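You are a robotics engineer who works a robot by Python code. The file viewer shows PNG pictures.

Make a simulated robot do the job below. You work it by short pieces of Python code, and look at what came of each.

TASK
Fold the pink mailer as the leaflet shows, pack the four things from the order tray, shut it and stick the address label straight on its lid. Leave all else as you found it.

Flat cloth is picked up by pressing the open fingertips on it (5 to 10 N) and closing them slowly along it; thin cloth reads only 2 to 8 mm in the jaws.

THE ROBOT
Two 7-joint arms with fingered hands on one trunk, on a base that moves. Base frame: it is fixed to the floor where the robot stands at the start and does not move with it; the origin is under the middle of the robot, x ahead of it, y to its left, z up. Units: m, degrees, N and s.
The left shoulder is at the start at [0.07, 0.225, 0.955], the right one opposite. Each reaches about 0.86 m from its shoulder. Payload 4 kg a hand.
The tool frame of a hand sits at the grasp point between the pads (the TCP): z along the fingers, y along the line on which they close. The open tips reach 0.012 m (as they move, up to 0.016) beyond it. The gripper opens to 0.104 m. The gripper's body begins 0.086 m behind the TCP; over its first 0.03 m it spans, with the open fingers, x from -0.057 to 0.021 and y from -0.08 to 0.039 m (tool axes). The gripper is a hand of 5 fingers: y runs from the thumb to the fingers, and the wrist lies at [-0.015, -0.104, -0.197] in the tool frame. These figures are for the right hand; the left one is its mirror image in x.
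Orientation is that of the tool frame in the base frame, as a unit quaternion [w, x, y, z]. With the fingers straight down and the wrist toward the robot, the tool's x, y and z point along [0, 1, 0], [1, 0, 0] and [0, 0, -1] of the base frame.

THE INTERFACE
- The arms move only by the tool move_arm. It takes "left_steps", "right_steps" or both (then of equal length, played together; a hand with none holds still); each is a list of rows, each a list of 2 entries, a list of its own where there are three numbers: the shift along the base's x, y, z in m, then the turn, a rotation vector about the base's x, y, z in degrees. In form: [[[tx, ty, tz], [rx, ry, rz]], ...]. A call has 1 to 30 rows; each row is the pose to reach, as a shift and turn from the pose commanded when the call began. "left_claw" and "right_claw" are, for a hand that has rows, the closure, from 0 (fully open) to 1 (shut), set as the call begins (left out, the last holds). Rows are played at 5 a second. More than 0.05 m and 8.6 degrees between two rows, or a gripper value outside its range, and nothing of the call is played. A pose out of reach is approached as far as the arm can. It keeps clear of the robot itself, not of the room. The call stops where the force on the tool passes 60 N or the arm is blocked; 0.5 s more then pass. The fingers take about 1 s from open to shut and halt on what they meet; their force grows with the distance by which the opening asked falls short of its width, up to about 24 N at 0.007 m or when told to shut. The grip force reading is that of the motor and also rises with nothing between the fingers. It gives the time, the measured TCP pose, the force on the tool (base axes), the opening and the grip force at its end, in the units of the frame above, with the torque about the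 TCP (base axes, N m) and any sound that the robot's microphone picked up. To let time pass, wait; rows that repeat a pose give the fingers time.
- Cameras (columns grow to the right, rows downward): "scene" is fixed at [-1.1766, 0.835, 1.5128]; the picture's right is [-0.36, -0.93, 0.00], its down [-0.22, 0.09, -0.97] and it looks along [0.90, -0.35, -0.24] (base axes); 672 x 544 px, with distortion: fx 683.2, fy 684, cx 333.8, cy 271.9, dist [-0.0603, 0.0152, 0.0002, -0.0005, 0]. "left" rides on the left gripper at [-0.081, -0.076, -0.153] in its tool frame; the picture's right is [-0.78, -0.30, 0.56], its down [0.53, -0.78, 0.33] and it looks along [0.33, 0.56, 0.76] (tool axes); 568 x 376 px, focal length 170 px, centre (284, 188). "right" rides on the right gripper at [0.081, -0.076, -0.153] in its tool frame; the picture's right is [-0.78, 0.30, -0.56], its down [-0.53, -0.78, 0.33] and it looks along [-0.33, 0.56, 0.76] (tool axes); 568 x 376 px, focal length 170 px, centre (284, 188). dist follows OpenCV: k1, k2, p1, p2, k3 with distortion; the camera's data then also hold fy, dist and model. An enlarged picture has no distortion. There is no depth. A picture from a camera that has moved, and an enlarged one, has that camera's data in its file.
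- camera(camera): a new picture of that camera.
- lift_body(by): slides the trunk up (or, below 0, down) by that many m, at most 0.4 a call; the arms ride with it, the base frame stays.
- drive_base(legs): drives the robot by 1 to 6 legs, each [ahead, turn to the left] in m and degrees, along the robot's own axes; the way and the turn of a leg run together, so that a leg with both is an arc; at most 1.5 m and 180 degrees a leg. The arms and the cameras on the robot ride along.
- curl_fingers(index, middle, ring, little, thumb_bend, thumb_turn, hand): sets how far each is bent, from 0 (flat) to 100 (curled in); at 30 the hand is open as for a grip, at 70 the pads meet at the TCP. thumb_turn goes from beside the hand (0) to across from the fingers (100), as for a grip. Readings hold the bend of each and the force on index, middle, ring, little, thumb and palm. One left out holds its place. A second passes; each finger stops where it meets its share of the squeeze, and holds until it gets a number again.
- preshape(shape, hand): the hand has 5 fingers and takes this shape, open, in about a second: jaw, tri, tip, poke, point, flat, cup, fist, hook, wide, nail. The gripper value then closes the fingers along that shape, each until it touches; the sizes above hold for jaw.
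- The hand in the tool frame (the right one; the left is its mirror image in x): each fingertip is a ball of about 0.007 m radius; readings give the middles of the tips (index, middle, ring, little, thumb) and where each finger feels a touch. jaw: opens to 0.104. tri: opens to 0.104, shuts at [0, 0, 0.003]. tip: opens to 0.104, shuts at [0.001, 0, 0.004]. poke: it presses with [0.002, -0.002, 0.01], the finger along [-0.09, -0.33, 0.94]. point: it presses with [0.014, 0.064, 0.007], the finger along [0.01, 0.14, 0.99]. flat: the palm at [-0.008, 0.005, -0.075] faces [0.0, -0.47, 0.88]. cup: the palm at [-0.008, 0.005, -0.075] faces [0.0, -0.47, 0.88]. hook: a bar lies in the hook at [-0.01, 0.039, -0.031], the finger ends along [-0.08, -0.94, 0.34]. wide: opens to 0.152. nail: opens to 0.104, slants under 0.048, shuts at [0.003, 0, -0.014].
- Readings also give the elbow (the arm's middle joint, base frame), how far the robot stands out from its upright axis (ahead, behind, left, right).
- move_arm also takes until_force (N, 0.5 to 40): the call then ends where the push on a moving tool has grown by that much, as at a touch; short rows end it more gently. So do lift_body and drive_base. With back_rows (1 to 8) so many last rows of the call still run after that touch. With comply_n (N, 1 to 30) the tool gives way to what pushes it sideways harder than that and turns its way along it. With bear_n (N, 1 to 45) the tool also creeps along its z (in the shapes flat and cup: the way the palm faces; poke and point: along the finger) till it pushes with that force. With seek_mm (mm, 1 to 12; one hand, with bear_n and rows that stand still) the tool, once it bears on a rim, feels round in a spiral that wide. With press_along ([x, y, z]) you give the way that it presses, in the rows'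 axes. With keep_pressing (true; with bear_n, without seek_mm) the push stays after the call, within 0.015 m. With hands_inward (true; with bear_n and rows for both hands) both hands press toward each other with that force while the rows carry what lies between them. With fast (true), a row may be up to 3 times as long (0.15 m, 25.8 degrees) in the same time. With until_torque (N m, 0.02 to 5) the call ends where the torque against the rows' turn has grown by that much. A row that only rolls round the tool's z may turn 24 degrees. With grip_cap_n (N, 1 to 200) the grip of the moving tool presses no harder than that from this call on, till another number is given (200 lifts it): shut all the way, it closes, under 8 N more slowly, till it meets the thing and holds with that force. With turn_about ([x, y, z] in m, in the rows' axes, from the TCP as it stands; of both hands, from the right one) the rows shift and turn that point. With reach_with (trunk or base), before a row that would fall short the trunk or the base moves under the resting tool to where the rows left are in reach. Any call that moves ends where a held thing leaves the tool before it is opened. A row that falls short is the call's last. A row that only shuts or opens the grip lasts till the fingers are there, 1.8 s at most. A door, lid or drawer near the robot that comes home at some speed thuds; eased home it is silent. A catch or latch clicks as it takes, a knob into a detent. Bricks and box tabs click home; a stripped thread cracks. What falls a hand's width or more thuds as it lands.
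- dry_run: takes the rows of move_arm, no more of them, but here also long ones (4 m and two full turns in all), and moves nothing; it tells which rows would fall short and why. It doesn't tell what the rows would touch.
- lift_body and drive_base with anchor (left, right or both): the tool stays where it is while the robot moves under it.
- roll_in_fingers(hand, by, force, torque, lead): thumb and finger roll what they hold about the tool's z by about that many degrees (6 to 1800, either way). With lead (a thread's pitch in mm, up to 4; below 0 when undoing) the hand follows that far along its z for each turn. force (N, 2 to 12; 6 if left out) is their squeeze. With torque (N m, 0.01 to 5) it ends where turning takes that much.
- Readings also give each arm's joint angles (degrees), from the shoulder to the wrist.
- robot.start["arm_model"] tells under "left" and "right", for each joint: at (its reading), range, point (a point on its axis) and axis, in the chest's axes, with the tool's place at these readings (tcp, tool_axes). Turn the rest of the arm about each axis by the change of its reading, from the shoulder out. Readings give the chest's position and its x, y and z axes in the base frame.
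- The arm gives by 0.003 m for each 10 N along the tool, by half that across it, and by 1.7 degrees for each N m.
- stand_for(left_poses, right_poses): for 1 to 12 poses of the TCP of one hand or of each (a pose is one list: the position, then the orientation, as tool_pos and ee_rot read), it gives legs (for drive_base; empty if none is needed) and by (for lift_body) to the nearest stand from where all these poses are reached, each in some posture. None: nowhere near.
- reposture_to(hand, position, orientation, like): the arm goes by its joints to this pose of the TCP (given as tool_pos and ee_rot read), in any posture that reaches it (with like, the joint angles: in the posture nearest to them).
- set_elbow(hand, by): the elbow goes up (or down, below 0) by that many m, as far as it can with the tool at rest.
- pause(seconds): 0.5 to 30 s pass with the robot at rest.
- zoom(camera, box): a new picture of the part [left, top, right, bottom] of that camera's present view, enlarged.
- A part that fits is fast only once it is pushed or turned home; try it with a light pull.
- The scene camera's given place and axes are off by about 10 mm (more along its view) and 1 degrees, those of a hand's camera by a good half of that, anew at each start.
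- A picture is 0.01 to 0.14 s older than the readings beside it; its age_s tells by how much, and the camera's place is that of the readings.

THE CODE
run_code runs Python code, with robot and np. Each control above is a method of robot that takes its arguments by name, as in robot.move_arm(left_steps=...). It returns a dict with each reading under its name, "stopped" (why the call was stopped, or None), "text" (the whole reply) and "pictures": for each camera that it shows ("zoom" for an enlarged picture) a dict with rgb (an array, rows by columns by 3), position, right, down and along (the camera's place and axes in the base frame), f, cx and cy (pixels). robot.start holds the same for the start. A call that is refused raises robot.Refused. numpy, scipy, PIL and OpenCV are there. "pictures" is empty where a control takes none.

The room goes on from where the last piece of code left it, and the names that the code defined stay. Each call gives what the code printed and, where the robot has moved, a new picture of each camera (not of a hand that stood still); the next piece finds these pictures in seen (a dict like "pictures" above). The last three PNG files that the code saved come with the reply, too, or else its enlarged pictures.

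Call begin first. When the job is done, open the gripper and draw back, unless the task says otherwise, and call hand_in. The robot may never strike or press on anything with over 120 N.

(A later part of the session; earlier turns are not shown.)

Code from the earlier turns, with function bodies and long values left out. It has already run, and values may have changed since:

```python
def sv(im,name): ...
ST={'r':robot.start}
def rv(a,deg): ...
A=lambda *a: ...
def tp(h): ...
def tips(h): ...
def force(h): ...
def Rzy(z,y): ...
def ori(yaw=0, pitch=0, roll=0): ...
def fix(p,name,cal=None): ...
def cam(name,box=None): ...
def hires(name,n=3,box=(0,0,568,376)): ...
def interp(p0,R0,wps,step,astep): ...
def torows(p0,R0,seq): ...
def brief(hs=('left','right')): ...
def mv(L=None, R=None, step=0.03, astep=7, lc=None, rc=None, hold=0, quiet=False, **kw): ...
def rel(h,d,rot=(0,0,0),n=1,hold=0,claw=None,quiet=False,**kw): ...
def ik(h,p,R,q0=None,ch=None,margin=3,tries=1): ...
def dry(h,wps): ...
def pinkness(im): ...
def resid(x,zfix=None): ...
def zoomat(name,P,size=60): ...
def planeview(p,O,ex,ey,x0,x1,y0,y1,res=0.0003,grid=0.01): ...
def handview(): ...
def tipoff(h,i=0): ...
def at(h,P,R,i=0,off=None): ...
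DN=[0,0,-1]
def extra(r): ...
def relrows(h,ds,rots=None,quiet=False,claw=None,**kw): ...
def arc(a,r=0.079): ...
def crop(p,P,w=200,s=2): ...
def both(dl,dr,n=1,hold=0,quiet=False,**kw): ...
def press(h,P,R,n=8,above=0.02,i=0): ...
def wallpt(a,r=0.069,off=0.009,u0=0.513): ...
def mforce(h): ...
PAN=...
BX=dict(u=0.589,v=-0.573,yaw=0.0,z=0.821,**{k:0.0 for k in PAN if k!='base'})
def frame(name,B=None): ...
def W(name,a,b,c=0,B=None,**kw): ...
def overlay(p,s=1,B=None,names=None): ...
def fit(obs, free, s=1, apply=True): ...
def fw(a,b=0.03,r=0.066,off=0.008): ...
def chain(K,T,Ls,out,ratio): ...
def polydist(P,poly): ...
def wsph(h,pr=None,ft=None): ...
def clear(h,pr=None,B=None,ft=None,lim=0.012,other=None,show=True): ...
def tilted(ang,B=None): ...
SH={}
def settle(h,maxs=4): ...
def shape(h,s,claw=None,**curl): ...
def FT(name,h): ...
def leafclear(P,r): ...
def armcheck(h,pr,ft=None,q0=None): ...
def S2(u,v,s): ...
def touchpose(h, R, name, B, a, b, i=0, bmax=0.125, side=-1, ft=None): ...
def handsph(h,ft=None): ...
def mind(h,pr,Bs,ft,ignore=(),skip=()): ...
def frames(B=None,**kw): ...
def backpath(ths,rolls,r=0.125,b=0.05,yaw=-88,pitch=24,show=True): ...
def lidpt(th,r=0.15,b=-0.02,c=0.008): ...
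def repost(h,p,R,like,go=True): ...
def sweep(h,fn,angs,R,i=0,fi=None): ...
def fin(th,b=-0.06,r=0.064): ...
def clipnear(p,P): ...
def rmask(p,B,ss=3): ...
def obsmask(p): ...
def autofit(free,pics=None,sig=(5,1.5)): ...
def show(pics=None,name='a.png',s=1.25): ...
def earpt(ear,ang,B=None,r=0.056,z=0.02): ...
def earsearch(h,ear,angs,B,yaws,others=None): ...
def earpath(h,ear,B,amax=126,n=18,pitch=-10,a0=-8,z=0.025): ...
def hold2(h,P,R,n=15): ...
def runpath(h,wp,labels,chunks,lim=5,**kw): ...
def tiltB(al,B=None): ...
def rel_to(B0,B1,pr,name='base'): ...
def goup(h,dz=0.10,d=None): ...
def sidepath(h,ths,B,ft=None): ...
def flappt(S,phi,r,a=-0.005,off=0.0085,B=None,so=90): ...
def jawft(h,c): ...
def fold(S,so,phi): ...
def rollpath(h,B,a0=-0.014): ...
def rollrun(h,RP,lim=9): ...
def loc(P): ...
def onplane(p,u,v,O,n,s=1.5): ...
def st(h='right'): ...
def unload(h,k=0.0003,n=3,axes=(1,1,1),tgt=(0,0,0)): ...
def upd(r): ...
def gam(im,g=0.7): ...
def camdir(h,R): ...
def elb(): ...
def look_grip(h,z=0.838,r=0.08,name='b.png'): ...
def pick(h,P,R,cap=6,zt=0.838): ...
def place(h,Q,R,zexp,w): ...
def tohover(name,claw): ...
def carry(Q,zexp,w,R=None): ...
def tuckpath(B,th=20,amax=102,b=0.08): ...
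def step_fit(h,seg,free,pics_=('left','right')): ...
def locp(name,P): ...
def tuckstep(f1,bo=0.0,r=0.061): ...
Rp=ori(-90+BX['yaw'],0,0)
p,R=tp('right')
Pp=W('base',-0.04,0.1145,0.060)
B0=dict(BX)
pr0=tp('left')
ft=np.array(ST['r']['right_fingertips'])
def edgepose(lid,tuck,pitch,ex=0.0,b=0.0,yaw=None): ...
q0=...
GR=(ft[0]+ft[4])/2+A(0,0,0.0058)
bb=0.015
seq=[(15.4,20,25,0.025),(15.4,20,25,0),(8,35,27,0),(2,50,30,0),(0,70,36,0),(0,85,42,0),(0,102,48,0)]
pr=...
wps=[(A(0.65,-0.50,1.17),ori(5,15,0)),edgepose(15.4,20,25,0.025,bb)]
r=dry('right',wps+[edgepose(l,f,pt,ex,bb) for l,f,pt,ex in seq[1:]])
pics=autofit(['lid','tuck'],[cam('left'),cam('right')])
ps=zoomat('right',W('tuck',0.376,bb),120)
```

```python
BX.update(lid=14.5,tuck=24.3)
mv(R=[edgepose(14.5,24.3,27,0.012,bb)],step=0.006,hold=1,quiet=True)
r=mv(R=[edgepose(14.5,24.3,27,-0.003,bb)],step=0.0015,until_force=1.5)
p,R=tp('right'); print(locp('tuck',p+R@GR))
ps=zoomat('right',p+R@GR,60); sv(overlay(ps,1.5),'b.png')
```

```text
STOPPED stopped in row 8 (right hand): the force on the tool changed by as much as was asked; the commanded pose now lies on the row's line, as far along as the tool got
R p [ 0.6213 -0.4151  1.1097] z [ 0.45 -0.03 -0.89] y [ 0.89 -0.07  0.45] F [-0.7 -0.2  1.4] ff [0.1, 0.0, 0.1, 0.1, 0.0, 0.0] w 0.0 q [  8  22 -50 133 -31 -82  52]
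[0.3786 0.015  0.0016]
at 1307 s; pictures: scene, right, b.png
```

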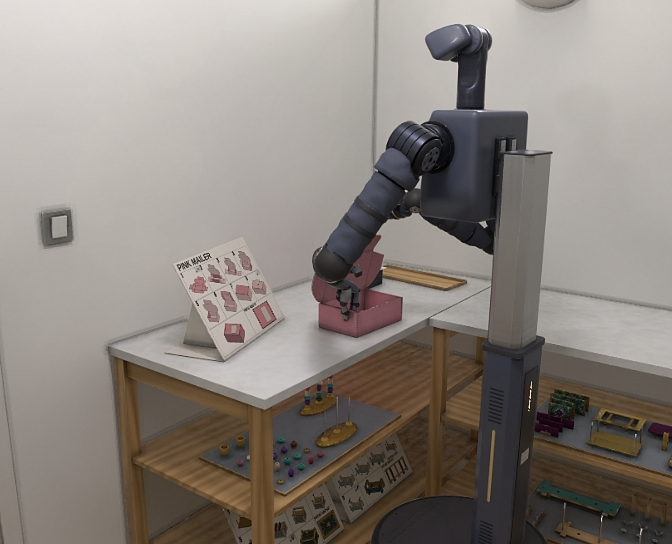

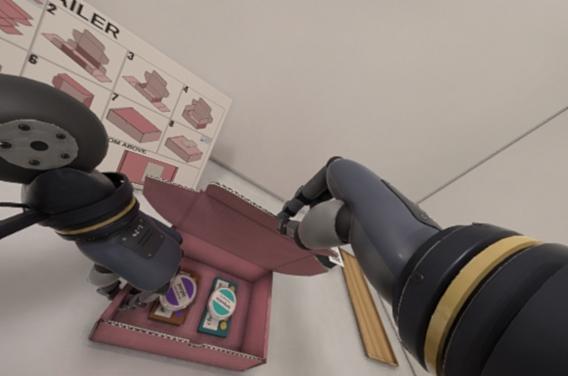

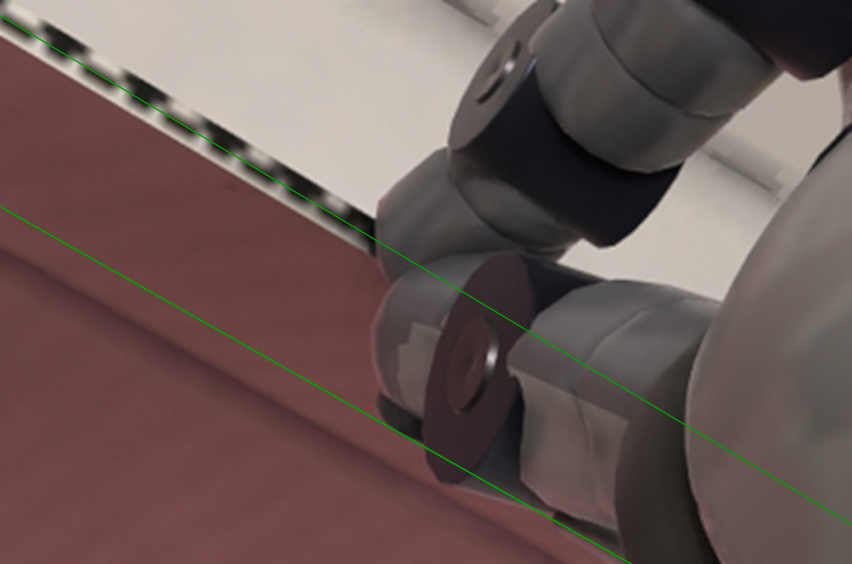

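```python
def edgerun(seq,lim=16):
    for l,f,pt,ex in seq:
        r=mv(R=[edgepose(l,f,pt,ex,bb)],step=0.003,astep=3,hold=2,quiet=True)
        F=mforce('right'); print(l,f,np.round(F,1),r['right_finger forces'],'L',np.round(force('left'),1))
        if np.linalg.norm(F)>lim or r['stopped']: print('halt'); break
    BX.update(lid=l,tuck=f)
edgerun([(14.5,24.3,27,0.0),(13,29,27,-0.001),(11,35,27,-0.001),(9,42,28,-0.001),(7,48,29,-0.001)])
pics=autofit(['u','v','yaw','back','lid','tuck']); show(pics)
p,R=tp('right'); ps=zoomat('right',p+R@GR,60); sv(overlay(ps,1.5),'b.png')
```

```text
14.5 24.3 [-0.8  0.8  2.6] [0.0, 0.1, 0.1, 0.0, 0.0, 0.0] L [0.3 0.4 4.7]
13 29 [-1.9 -1.4  5.2] [0.0, 0.0, 0.0, 0.1, 0.1, 0.0] L [1.3 1.6 4.5]
11 35 [-2.2 -1.8  5.6] [0.1, 0.1, 0.0, 0.0, 0.0, 0.0] L [-0.2  2.2  6.3]
9 42 [-2.1 -0.7  5.3] [0.0, 0.1, 0.1, 0.0, 0.0, 0.1] L [-0.7  0.1  6.4]
7 48 [-2.1 -0.6  5.3] [0.1, 0.0, 0.0, 0.0, 0.1, 0.0] L [0.3 0.5 7.4]
{'u': 0.6315, 'v': -0.4282, 'yaw': -3.9, 'back': 86.9, 'lid': 10.7, 'tuck': 48.1} rms 0.155
at 1316 s; pictures: scene, right, a.png, b.png
```

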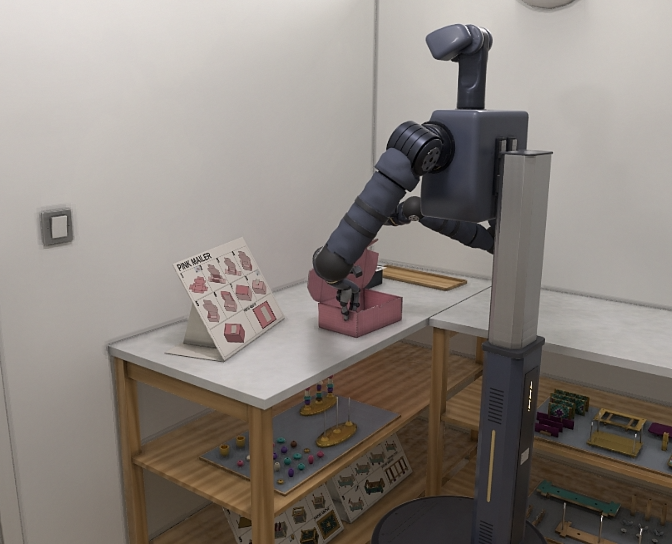

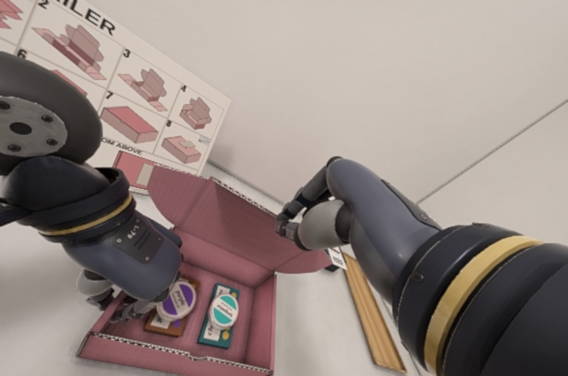

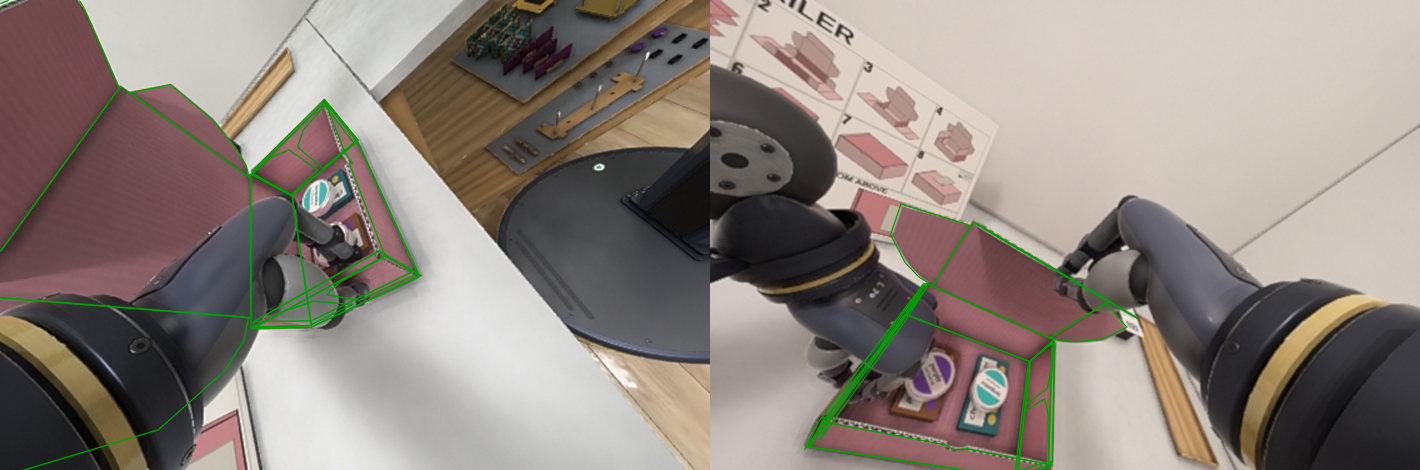

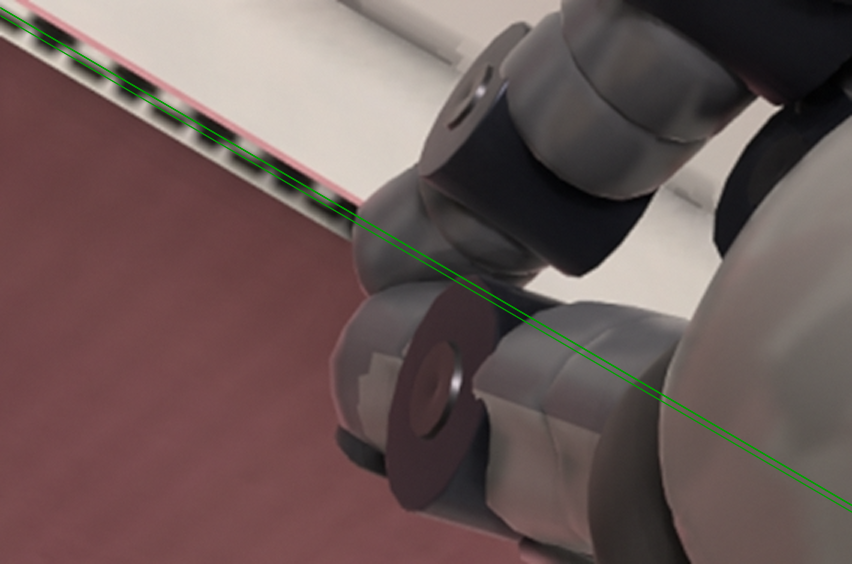

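```python
print(ST['r']['right_fingertips'],ST['r'].get('right_touch'))
p,R=tp('right'); GR=R.T@(W('tuck',0.376,bb)-p); print(GR)
edgerun([(10,55,30,0),(9,62,32,0),(8,70,34,0),(7,78,36,0)])
pics=autofit(['back','lid','tuck'])
p,R=tp('right'); GR=R.T@(W('tuck',0.376,bb)-p); print(GR)
l0=BX['lid']
edgerun([(l0-1,85,38,0),(l0-2,92,40,0),(l0-3,99,42,0)])
pics=autofit(['u','v','yaw','back','lid','tuck']); show(pics)
ps=zoomat('scene',W('tuck',0.34,-0.05),70); sv(overlay(ps,1.5),'b.png')
```

```text
[[0.0021, 0.0017, 0.0027], [-0.0092, -0.0038, -0.0521], [-0.0248, -0.007, -0.0587], [-0.0371, -0.0066, -0.0661], [-0.0012, -0.0083, 0.0027]] None
[0.0034 0.     0.0085]
10 55 [-1.3 -1.2  4.4] [0.0, 0.0, 0.0, 0.0, 0.1, 0.0] L [-2.7  1.7  5.9]
9 62 [-1.8 -0.6  4.3] [0.0, 0.0, 0.0, 0.0, 0.1, 0.1] L [-1.1  1.1  5.5]
8 70 [-1.9  0.8  3.5] [0.1, 0.1, 0.1, 0.0, 0.0, 0.1] L [-0.5  0.6  5.6]
7 78 [-1.7  0.5  3.1] [0.0, 0.0, 0.0, 0.0, 0.1, 0.0] L [-0.7  0.4  5.2]
{'back': 85.5, 'lid': 7.7, 'tuck': 80.7} rms 0.145
[0.0026 0.0017 0.0122]
6.680511084040063 85 [-1.5  0.7  2.7] [0.1, 0.0, 0.0, 0.0, 0.0, 0.1] L [ 1.8 -0.1  6.9]
5.680511084040063 92 [-1.8  0.2  2.4] [0.1, 0.0, 0.0, 0.0, 0.1, 0.0] L [1.9 0.7 6.7]
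4.680511084040063 99 [-1.7 -0.5  2.3] [0.0, 0.0, 0.0, 0.0, 0.0, 0.0] L [-0.6  0.4  6.3]
{'u': 0.6332, 'v': -0.4285, 'yaw': -4.4, 'back': 85.1, 'lid': 6.1, 'tuck': 95.9} rms 0.150
at 1333 s; pictures: scene, right, a.png, b.png
```

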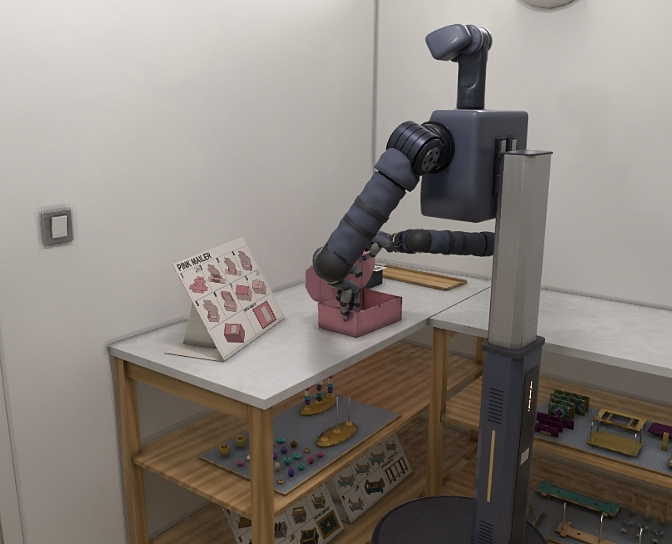

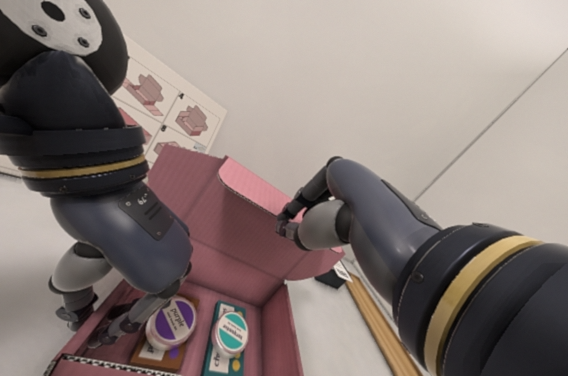

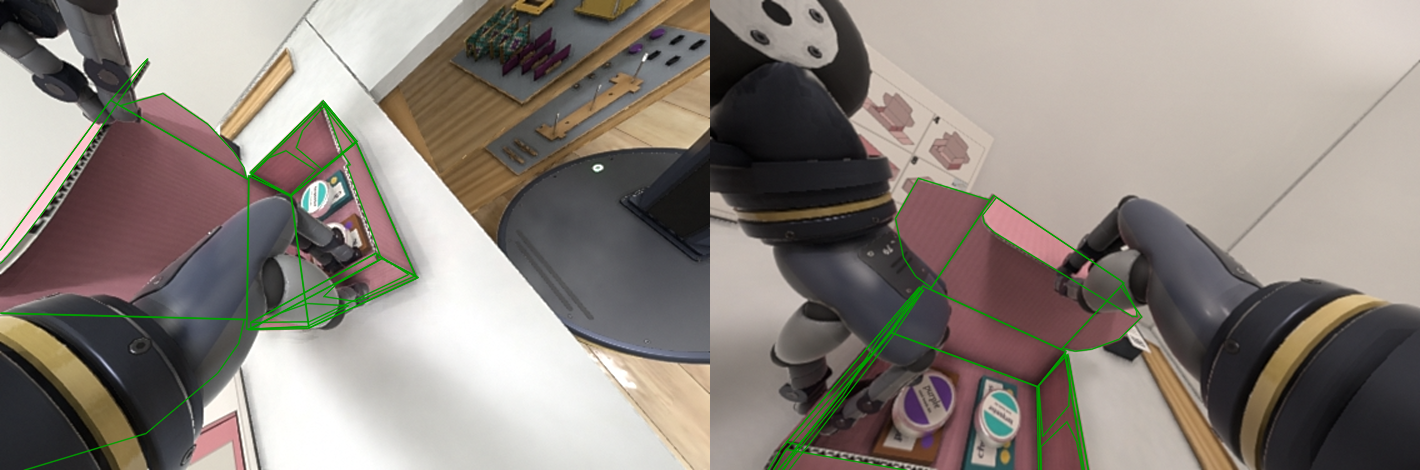

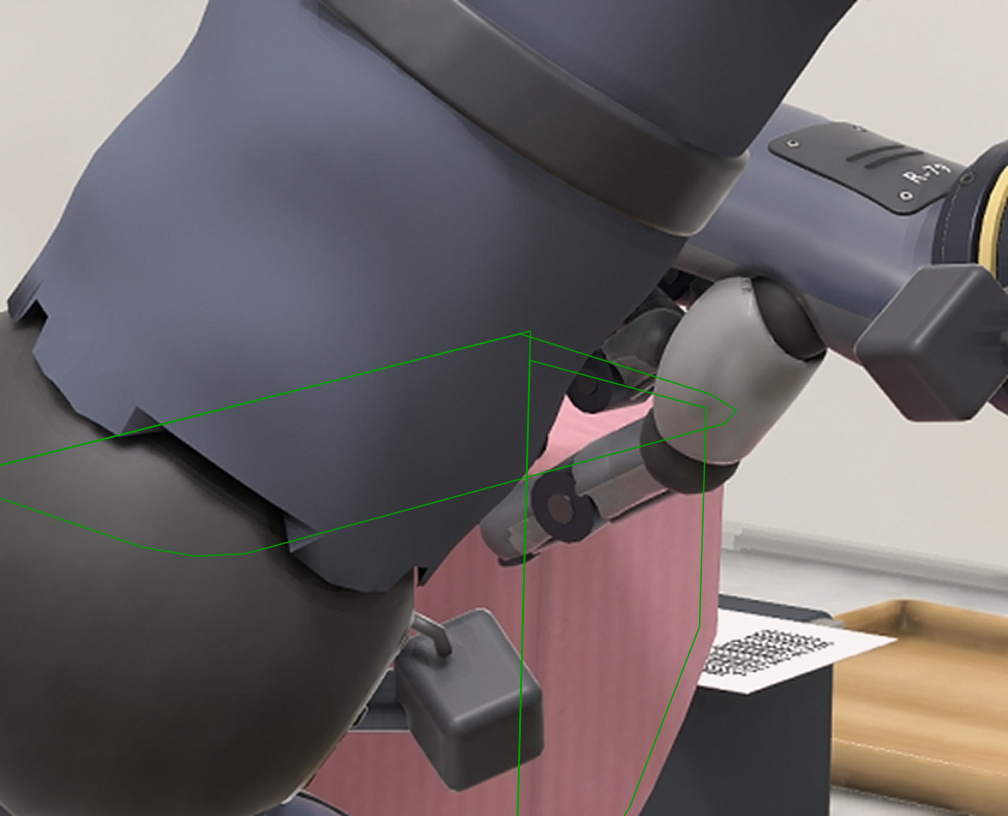

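```python
p,R=tp('right'); GR=R.T@(W('tuck',0.376,bb)-p); print(GR)
edgerun([(5.5,101,43,0)])
mv(R=[edgepose(l,f,pt,ex,bb) for l,f,pt,ex in ((6,92,41,0),(7,82,38,0.001),(8,72,35,0.003),(9,62,32,0.008),(9,55,30,0.03))],step=0.004,astep=3,hold=1)
BX.update(lid=9,tuck=72)
pics=autofit(['u','v','yaw','back','lid','tuck'],sig=(8,4,1.5)); show(pics)
```

```text
[0.0033 0.0036 0.0098]
5.5 101 [-1.6 -1.1  1.6] [0.0, 0.1, 0.0, 0.1, 0.0, 0.1] L [-1.2  1.5  6.3]
R p [ 0.6112 -0.4148  1.1048] z [ 0.5  -0.03 -0.87] y [ 0.87 -0.06  0.5 ] F [ 0.2  0.3 -0.6] ff [0.0, 0.0, 0.0, 0.0, 0.0, 0.0] w 0.0 q [  4  23 -51 133 -36 -77  54]
{'u': 0.6328, 'v': -0.4279, 'yaw': -4.2, 'back': 84.6, 'lid': 9.7, 'tuck': 77.6} rms 0.107
at 1343 s; pictures: scene, right, a.png
```

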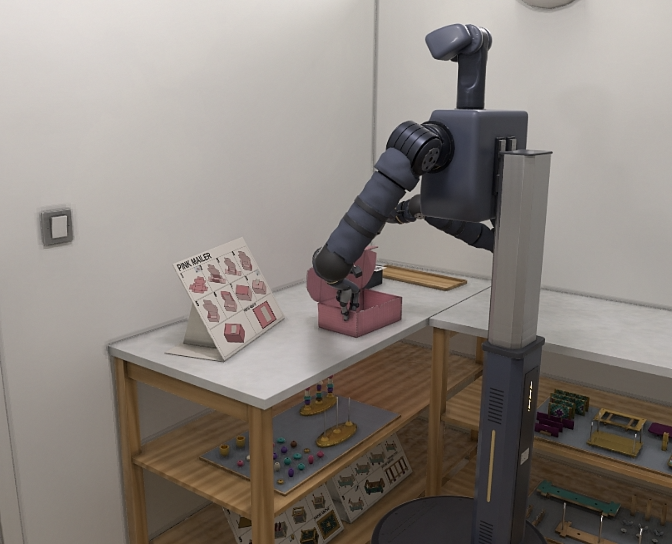

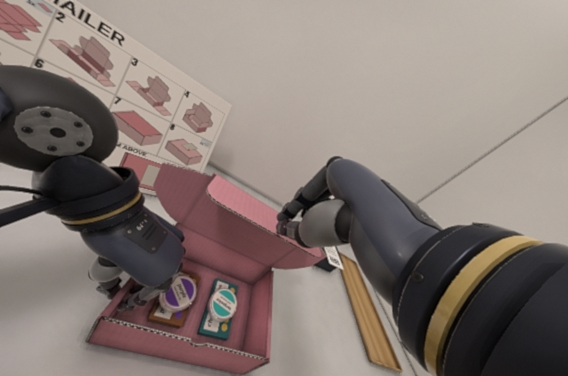

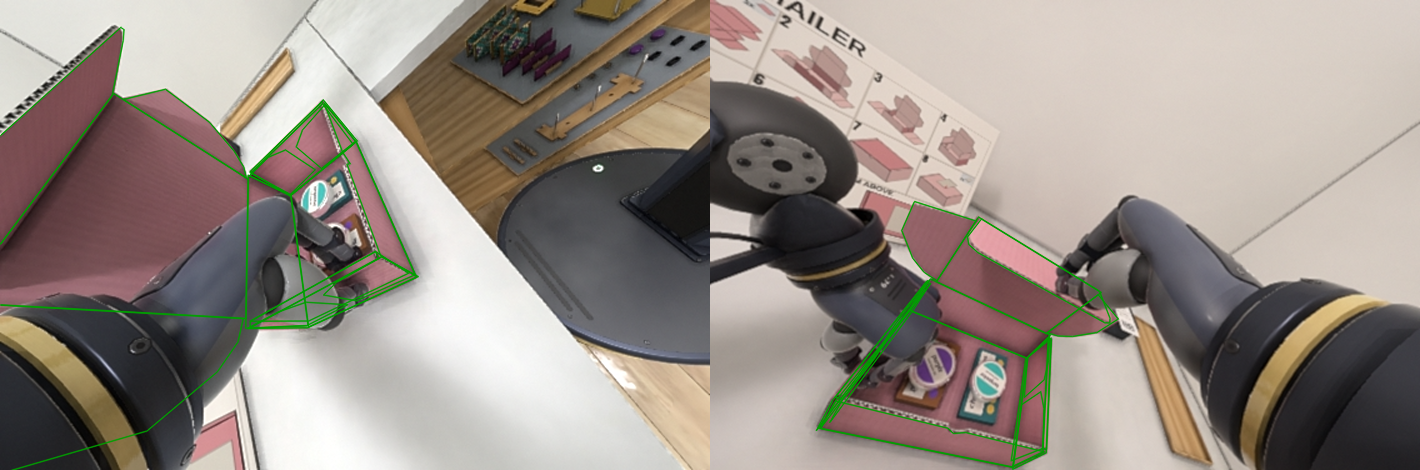

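```python
p,R=tp('right'); mv(R=[(A(0.59,-0.47,1.08),ori(15,20,0)),(A(0.60,-0.66,1.02),ori(60,10,0))],step=0.02,quiet=True)
Rb,tb=frame('base')
pl=hires('left',3); pr_=hires('right',3)
ims=[planeview(pic,W('base',0,0,z),-Rb[:,1],-Rb[:,0],-0.12,0.12,-0.085,0.085,res=0.0003,grid=0.01) for pic in (pl,pr_) for z in (0.028,)]
sv(np.hstack(ims),'a.png'); brief()
```

```text
L p [ 0.5999 -0.3162  0.8799] z [-0. -0. -1.] y [-0. -1.  0.] F [0.1 0.  5. ] ff [5.6, 9.8, 0.1, 0.0, 15.6, 0.0] w 0.0038 q [ 25  24 -57  85  62 -54 -50]
R p [ 0.6028 -0.6606  1.0195] z [ 0.09  0.15 -0.98] y [0.5  0.85 0.18] F [ 0.2 -0.   0.2] ff [0.0, 0.0, 0.0, 0.0, 0.0, 0.1] w 0.0 q [ 32  76 -61  98 125 -38 -76]
at 1357 s; pictures: scene, right, a.png
```

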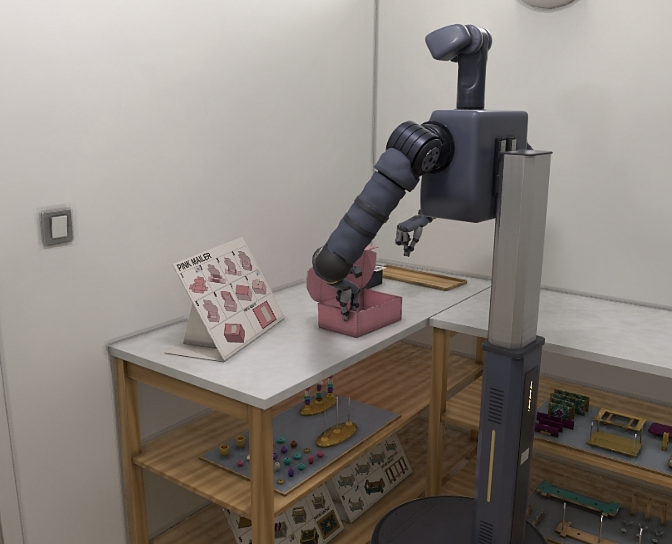

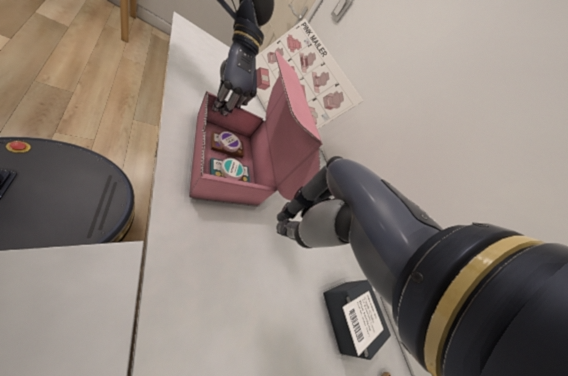

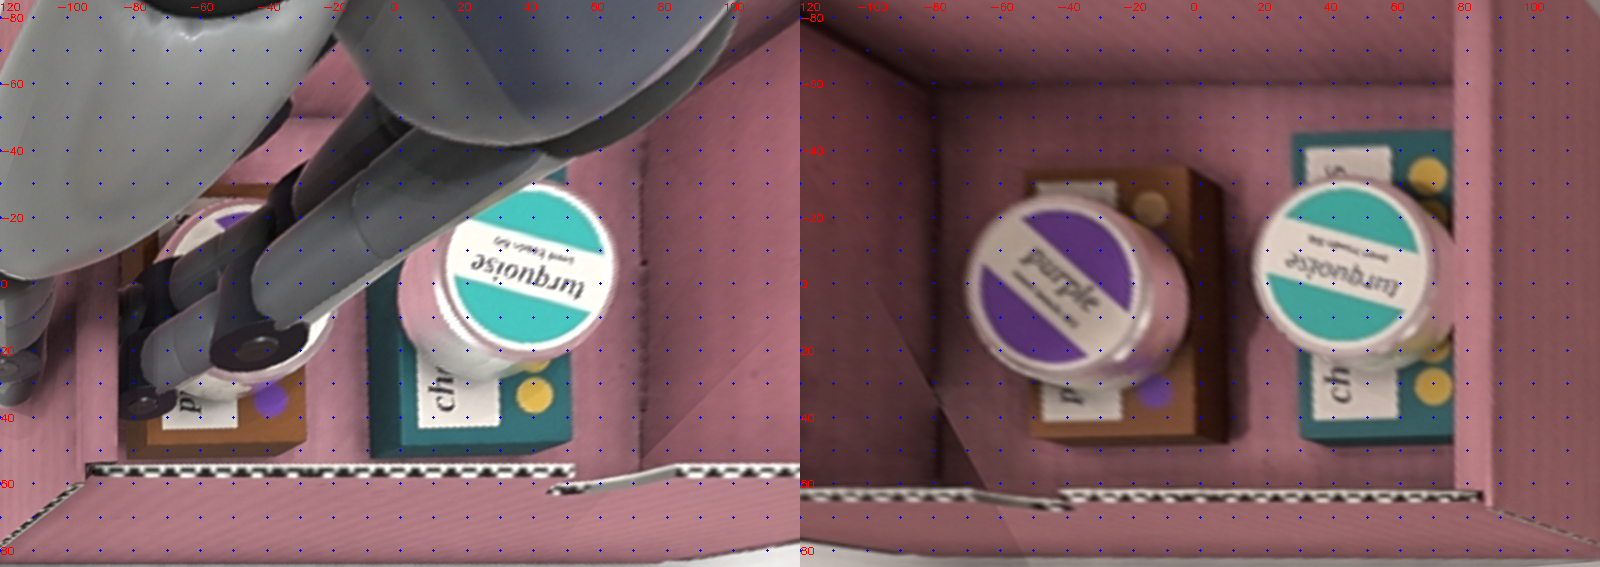

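```python
def itemclear(h,pr,ft=None):
    S_,N=wsph(h,pr,ft); Rb,tb=frame('base'); q=(S_[:,:3]-tb)@Rb; best=(1,None)
    for c,hs in (((0.002,0.043,0.007),(0.042,0.025,0.007)),((0.004,-0.042,0.008),(0.047,0.027,0.008)),((0.001,0.044,0.021),(0.026,0.027,0.007)),((0.004,-0.041,0.022),(0.026,0.027,0.007))):
        d=np.linalg.norm(np.maximum(np.abs(q-c)-hs,0),axis=1)-S_[:,3]; j=d.argmin()
        if d[j]<best[0]: best=(round(float(d[j]),4),N[j])
    return best
SH['tip3']=np.array([[0.0002,0.040,0.0042],[-0.0093,-0.0045,-0.0488],[-0.0247,-0.0064,-0.0559],[-0.0369,-0.0079,-0.0623],[-0.001,-0.0405,0.0043]])
def holdplan(h):
    s=1 if h=='left' else -1; R=rv([0,0,1],BX['yaw'])@ori(0,0,s*7); Rq=rv([0,0,1],BX['yaw'])@ori(0,15,s*7)
    Ph=W('base',-0.012,0.0015,0.012)
    return [(W('base',-0.05,0.0015,0.125),Rq),(W('base',-0.018,0.0015,0.10),Rq),(W('base',-0.014,0.0015,0.05),R),(Ph+A(0,0,0.012),R),(Ph,R)]
def dustpath(h,B,amax=112,n=19,x=0.225,r=0.056):
    S='R' if h=='right' else 'L'; s=1 if S=='L' else -1; out=[]
    for f in np.linspace(-8,amax,n):
        dl=np.interp(f,[-8,0,15,50,90,120],[0,0,8,7,2,0]); kw={'du'+S:float(f),'lid':B['lid']+dl}
        yw=np.interp(f,[0,60,115],[92,85,68])
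        out.append((at(h,W('du'+S,x,s*(0.106+r),-0.008,B,**kw),ori(-s*yw+B['yaw'],12,0),off=FT('bar',h)[0]),kw))
    return out
HP=holdplan('left'); q0=None
for pr in HP: clear('left',pr,ft=FT('tip3','left'),lim=0.02); print(itemclear('left',pr,FT('tip3','left'))); q0=armcheck('left',pr,FT('tip3','left'),q0)
DP=dustpath('right',BX); q0=None
for pr,kw in DP[::3]:
    B=dict(BX,**kw); print({k:round(v) for k,v in kw.items()}); clear('right',pr,B,FT('bar','right'),0.008,other=wsph('left',HP[-1],FT('tip3','left'))); print(mind('left',HP[-1],[{k:v for k,v in frames(B).items() if k in('tuck','lid','duR','duL')}],FT('tip3','left'),ignore=('index_tip','thumb_tip'))); q0=armcheck('right',pr,FT('bar','right'),q0)
```

```text
l 
(0.0963, 'index_tip')
l ik 0.0001 [-14 -20 -40  91 -63 -56  45] elbow [ 0.2  -0.21  1.11] wrist [ 0.43 -0.42  1.11] leaf 0.288 0.470 forearm z 0.240
l front/thumb_tip:15
(0.0591, 'thumb_tip')
l ik 0.0001 [ -8 -20 -37  83 -62 -54  48] elbow [ 0.23 -0.21  1.11] wrist [ 0.46 -0.42  1.09] leaf 0.252 0.432 forearm z 0.215
l front/thumb_tip:13 front/thumb:15
(0.0161, 'index_tip')
l ik 0.0000 [  3 -20 -36  72 -45 -63  45] elbow [ 0.29 -0.21  1.11] wrist [ 0.51 -0.43  1.07] leaf 0.229 0.382 forearm z 0.199
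l base/thumb_tip:11 base/index_tip:12 front/thumb_tip:15 front/thumb:17
(0.0065, 'index_tip')
l ik 0.0000 [  5 -20 -35  65 -46 -59  49] elbow [ 0.3  -0.21  1.11] wrist [ 0.52 -0.43  1.04] leaf 0.222 0.369 forearm z 0.173
l base/thumb_tip:-1 base/index_tip:0 table/thumb_tip:1 table/index_tip:2 front/thumb_tip:15 base/index:16 front/thumb:17
(0.0044, 'index')
l ik 0.0000 [  6 -20 -35  62 -46 -57  51] elbow [ 0.3  -0.21  1.11] wrist [ 0.52 -0.43  1.03] leaf 0.220 0.364 forearm z 0.161
{'duR': -8, 'lid': 10}
r duR/index:0 duR/index_tip:0 other/index_tip/palm:154
(0.017888488461109464, 'table', 'index')
r ik 0.0191 [  56   27  -62   10  118  -85 -126] elbow [ 0.49 -0.67  1.26] wrist [ 0.73 -0.81  1.1 ] leaf 0.337 0.515 forearm z 0.235
{'duR': 12, 'lid': 16}
r duR/index_tip:0 duR/index:5 other/index_tip/cam:138
(0.017888488461109464, 'table', 'index')
r ik 0.0000 [  51   34  -61   22  120  -83 -121] elbow [ 0.45 -0.72  1.24] wrist [ 0.7  -0.83  1.09] leaf 0.350 0.536 forearm z 0.221
{'duR': 32, 'lid': 17}
r duR/index_tip:0 other/index_tip/cam:118
(0.017888488461109464, 'table', 'index')
r ik 0.0000 [  43   42  -60   41  122  -76 -113] elbow [ 0.4  -0.76  1.23] wrist [ 0.67 -0.82  1.09] leaf 0.354 0.540 forearm z 0.217
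{'duR': 52, 'lid': 16}
r duR/index_tip:0 other/index_tip/cam:101
(0.017888488461109464, 'table', 'index')
r ik 0.0000 [  38   47  -59   52  123  -69 -109] elbow [ 0.38 -0.78  1.23] wrist [ 0.65 -0.81  1.08] leaf 0.353 0.539 forearm z 0.215
{'duR': 72, 'lid': 14}
r duR/index_tip:0 other/index_tip/cam:87
(0.017888488461109464, 'table', 'index')
r ik 0.0000 [  34   52  -58   63  123  -60 -102] elbow [ 0.35 -0.79  1.24] wrist [ 0.62 -0.79  1.09] leaf 0.346 0.536 forearm z 0.215
{'duR': 92, 'lid': 12}
r duR/index_tip:0 other/index/cam:78
(0.017888488461109464, 'table', 'index')
r ik 0.0001 [ 29  55 -58  73 123 -50 -95] elbow [ 0.33 -0.81  1.24] wrist [ 0.59 -0.77  1.09] leaf 0.335 0.531 forearm z 0.217
{'duR': 112, 'lid': 10}
r duR/index_tip:0 other/index_tip/palm:69
(0.017888488461109464, 'table', 'index')
r ik 0.0000 [ 27  57 -59  81 121 -40 -87] elbow [ 0.31 -0.81  1.25] wrist [ 0.57 -0.75  1.09] leaf 0.321 0.522 forearm z 0.219
at 1357 s; pictures: none, as the robot has not moved
```

```python
rel('left',[0,0,0],claw=0.62,hold=4,quiet=True); settle('left')
goup('left',0.05)
p,R=tp('left'); p2,R2=tp('right')
mv(L=[(p+A(-0.05,0.02,0.05),R),(p+A(-0.08,0.02,0.14),R)],R=[(A(0.62,-0.74,1.08),ori(70,10,0))],step=0.02,quiet=True)
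upd(robot.lift_body(by=-0.10)); elb()
shape('left','tip',claw=0.36); print(ST['r']['left_fingertips']); shape('right','point',index=0,thumb_bend=100,thumb_turn=100)
pics=autofit(['u','v','yaw','back','lid','tuck']); show(pics)
HP=holdplan('left'); brief()
r=dry('left',HP)
```

```text
elbows [array([0.418, 0.084, 1.077]), array([ 0.291, -0.856,  1.244])] chest z 1.3128
[[0.0003, 0.0408, 0.0023], [0.0097, -0.0041, -0.0475], [0.0256, -0.0074, -0.0549], [0.0359, -0.0076, -0.0612], [0.0001, -0.0398, 0.0034]]
{'u': 0.6356, 'v': -0.4275, 'yaw': -4.3, 'back': 87.1, 'lid': 8.0, 'tuck': 73.0} rms 0.187
L p [ 0.518  -0.2916  0.9671] z [ 0.    0.01 -1.  ] y [-0.   -1.   -0.01] F [0.6 0.4 0.9] ff [0.1, 0.0, 0.1, 0.0, 0.0, 0.0] w 0.0653 q [ 28  36 -52 127  59 -75 -20]
R p [ 0.6189 -0.7403  0.9808] z [ 0.06  0.16 -0.99] y [0.34 0.93 0.17] F [ 0.5 -1.   0. ] ff [0.0, 0.0, 0.0, 0.1, 0.0, 0.0] w 0.0463 q [ 40  75 -55  82 129 -65 -88]
every row is in reach
left fingertips at the last pose, as now bent (base frame): [[0.79, 0.004, 0.831], [0.75, -0.014, 0.881], [0.74, -0.003, 0.891], [0.734, 0.006, 0.898], [0.719, -0.035, 0.83]]
at 1379 s; pictures: scene, right, left, a.png
```

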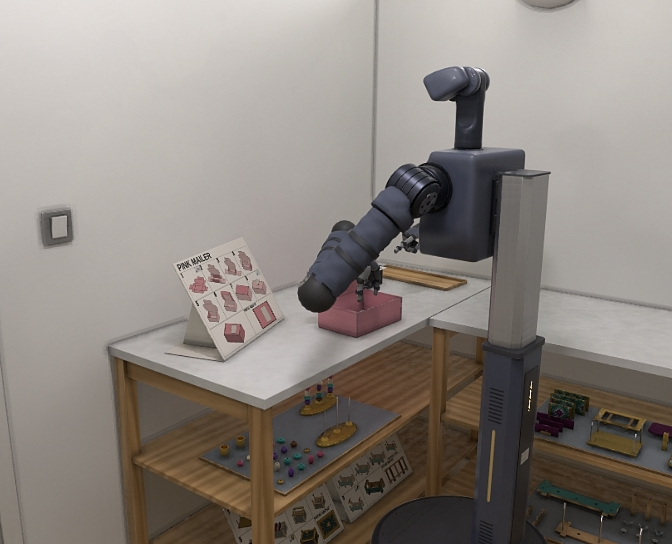

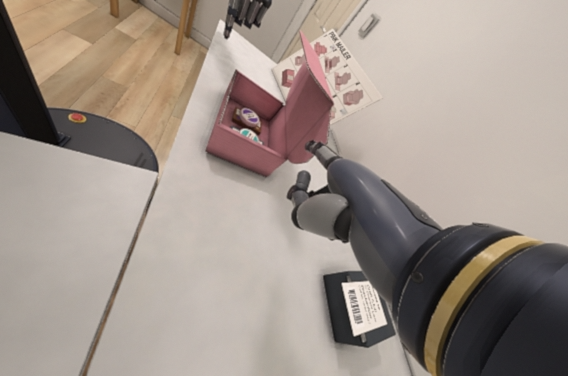

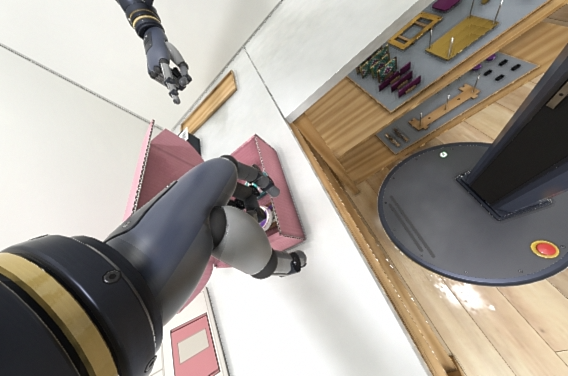

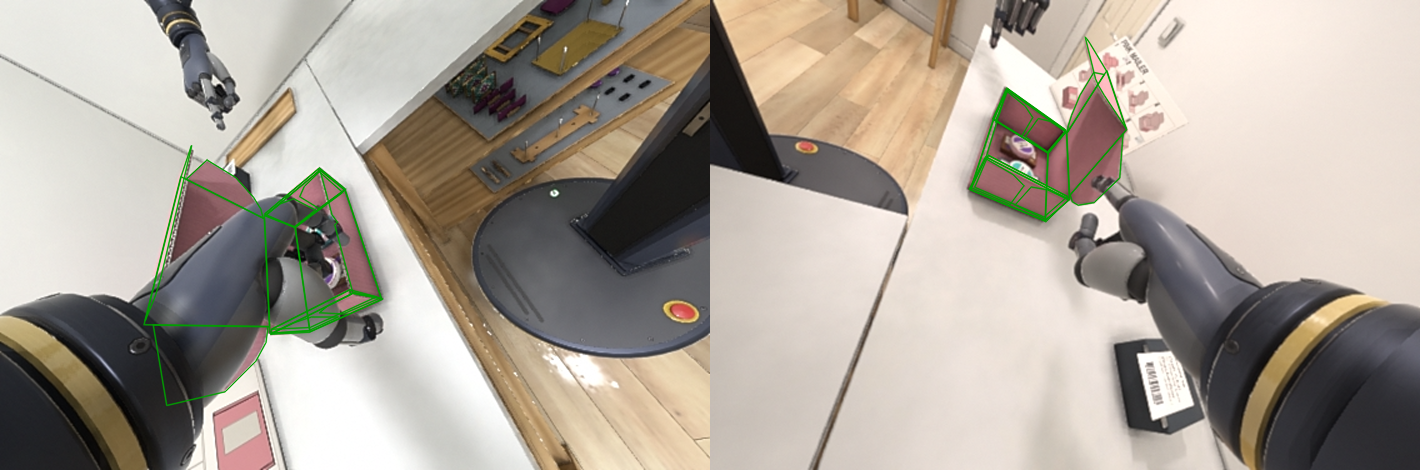

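```python
def pathclear(h,wps,B=None,ignore=()):
    p0,R0=tp(h); seq=interp(p0,R0,wps,0.012,5); fr=[frames(B)]
    ds=[mind(h,pr,fr,None,ignore=ignore,skip=tuple(PAN) if ignore else ()) for pr in seq]; j=int(np.argmin([d[0] for d in ds]))
    lc=min(leafclear(wsph(h,pr)[0][:,:3],wsph(h,pr)[0][:,3]) for pr in seq[::3])
    print(h[0],'path clearance',round(ds[j][0],4),ds[j][1:],'at',j,'/',len(seq),'leaf %.3f'%lc); return ds[j][0]
def floorhold(h,n=15):
    HP=holdplan(h); s=1 if h=='left' else -1
    pre=[(W('base',-0.10,s*0.05,0.135),ori(-s*40+BX['yaw'],10,0))]
    if pathclear(h,pre+HP[:4])<0.008: return False
    mv(**{h[0].upper():pre+HP[:3]},step=0.015,hold=1,quiet=True); elb()
    mv(**{h[0].upper():[HP[3]]},step=0.006,hold=1,quiet=True,until_force=3)
    rel(h,[0,0,-0.02],n=8,until_force=3,quiet=True)
    rel(h,[0,0,0],hold=4,bear_n=n,press_along=DN,keep_pressing=True)
    Rb,tb=frame('base'); print(np.round((tips(h)[[0,4]]-tb)@Rb,4)); return True
floorhold('left')
pics=autofit(['u','v','yaw','back','lid']); show(pics)
```

```text
l path clearance 0.0121 ('base', 'thumb_tip') at 30 / 31 leaf 0.218
elbows [array([ 0.445, -0.128,  1.037]), array([ 0.287, -0.855,  1.24 ])] chest z 1.3112
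STOPPED stopped in row 6 (left hand): the force on the tool changed by as much as was asked; the commanded pose now lies on the row's line, as far along as the tool got
L p [ 0.6275 -0.4235  0.8347] z [ 0.01  0.12 -0.99] y [ 1.   -0.08  0.01] F [-1.1  0.9 14.8] ff [7.2, 0.0, 0.0, 0.0, 8.4, 0.0] w 0.0661 q [ 30  -1 -72  83  -9 -87  69]
[[ 0.0315  0.0046  0.01  ]
 [-0.05    0.0061  0.0111]]
{'u': 0.6316, 'v': -0.4305, 'yaw': -4.2, 'back': 85.1, 'lid': 10.1} rms 0.181
at 1388 s; pictures: scene, left, a.png
```

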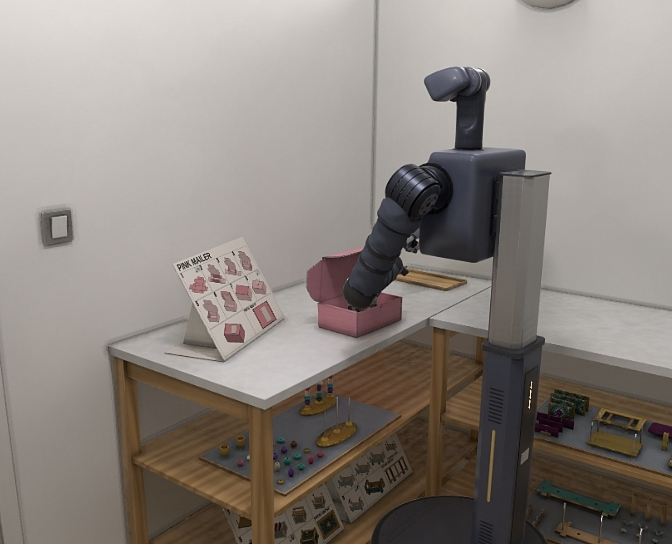

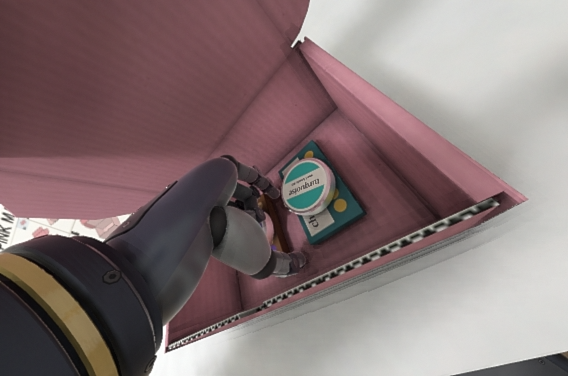

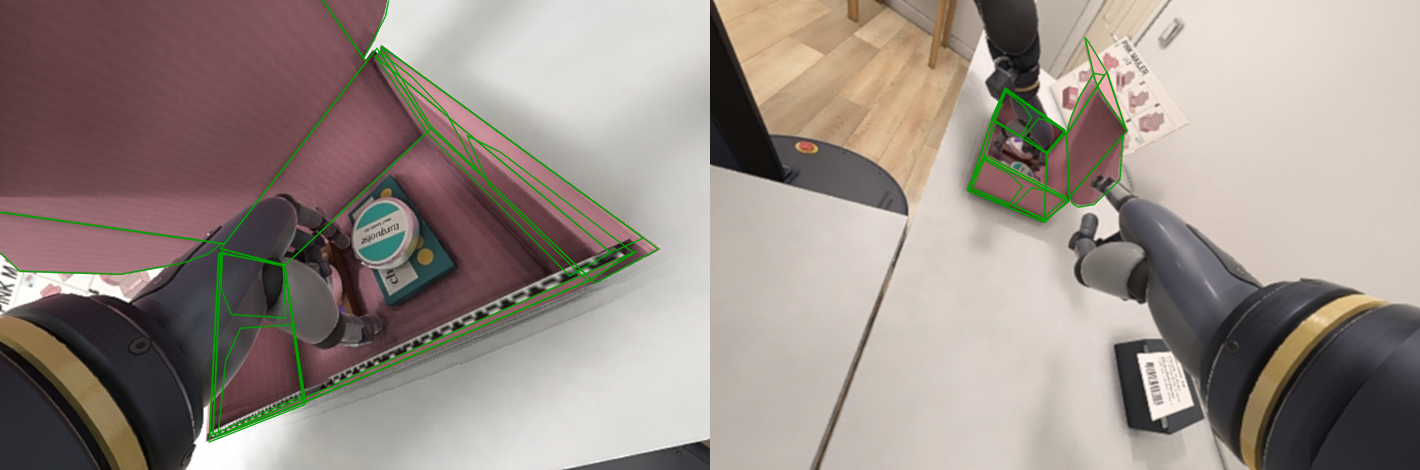

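```python
import inspect
show()
sv(cam('scene')['rgb'],'s.png')
```

```text
at 1388 s; pictures: a.png, s.png
```

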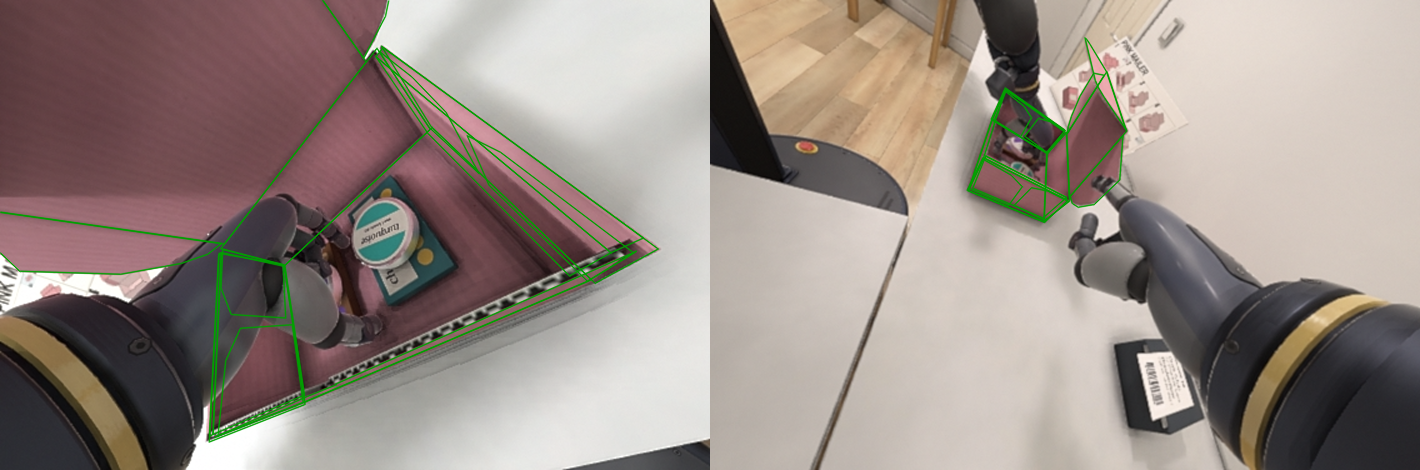

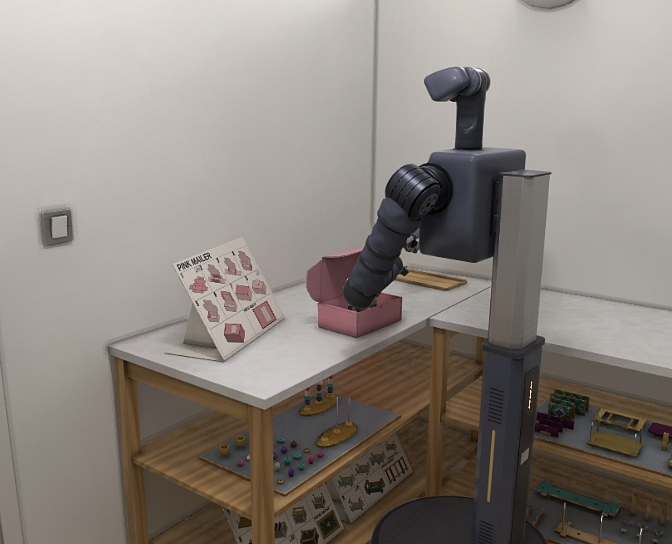

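```python
DP=dustpath('right',BX,amax=112)
for p,kw in DP[::2]: print(np.round(p[0],3),{k:round(v) for k,v in kw.items()})
pre=(DP[0][0][0]+A(0.012,-0.05,0.0),DP[0][0][1])
pathclear('right',[pre,DP[0][0]])
dry('right',[pre]+[x[0] for x in DP]); elb()
```

```text
[ 0.719 -0.689  0.923] {'duR': -8, 'lid': 10}
[ 0.702 -0.69   0.922] {'duR': 5, 'lid': 13}
[ 0.681 -0.688  0.918] {'duR': 19, 'lid': 18}
[ 0.667 -0.683  0.915] {'duR': 32, 'lid': 18}
[ 0.654 -0.676  0.913] {'duR': 45, 'lid': 17}
[ 0.644 -0.666  0.912] {'duR': 59, 'lid': 16}
[ 0.634 -0.654  0.913] {'duR': 72, 'lid': 14}
[ 0.626 -0.641  0.914] {'duR': 85, 'lid': 13}
[ 0.62  -0.626  0.915] {'duR': 99, 'lid': 12}
[ 0.617 -0.612  0.916] {'duR': 112, 'lid': 11}
r path clearance 0.0072 ('duR', 'index_tip') at 15 / 16 leaf 0.342
right hand would fall short: row 1 (row 1: the arm is stretched; short by 0.007 m and 1.0 degrees; another posture of the arm reaches the last pose; with reach_with the robot looks for a place from which the rows are in reach)
right fingertips at the last pose, as now bent (base frame): [[0.829, -0.087, 0.96], [0.865, -0.191, 0.97], [0.881, -0.192, 0.976], [0.893, -0.192, 0.979], [0.837, -0.148, 0.958]]
elbows [array([ 0.436, -0.125,  1.03 ]), array([ 0.288, -0.858,  1.242])] chest z 1.3116
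at 1388 s; pictures: scene
```

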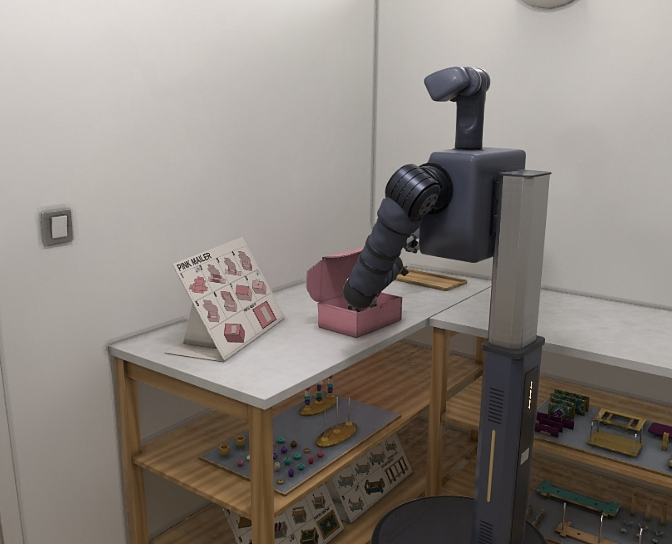

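```python
pre=(DP[0][0][0]+A(0.0,-0.035,0.008),DP[0][0][1])
pathclear('right',[pre,DP[0][0]])
r=dry('right',[pre]+[x[0] for x in DP])
mv(R=[pre],step=0.012,hold=2); elb()
pics=[cam('left'),hires('right',2)]
show([cam('left'),cam('right')])
```

```text
r path clearance 0.0072 ('duR', 'index_tip') at 12 / 13 leaf 0.342
every row is in reach
right fingertips at the last pose, as now bent (base frame): [[0.829, -0.087, 0.96], [0.865, -0.191, 0.97], [0.881, -0.192, 0.976], [0.893, -0.192, 0.979], [0.837, -0.148, 0.958]]
R p [ 0.7214 -0.7244  0.9311] z [ 0.01  0.2  -0.98] y [0.04 0.98 0.2 ] F [-0.1 -0.2 -0.7] ff [0.0, 0.1, 0.0, 0.0, 0.1, 0.0] w 0.0463 q [  60   40  -58   28  115  -93 -112]
elbows [array([ 0.436, -0.125,  1.03 ]), array([ 0.456, -0.753,  1.188])] chest z 1.3116
at 1392 s; pictures: scene, right, left, a.png
```

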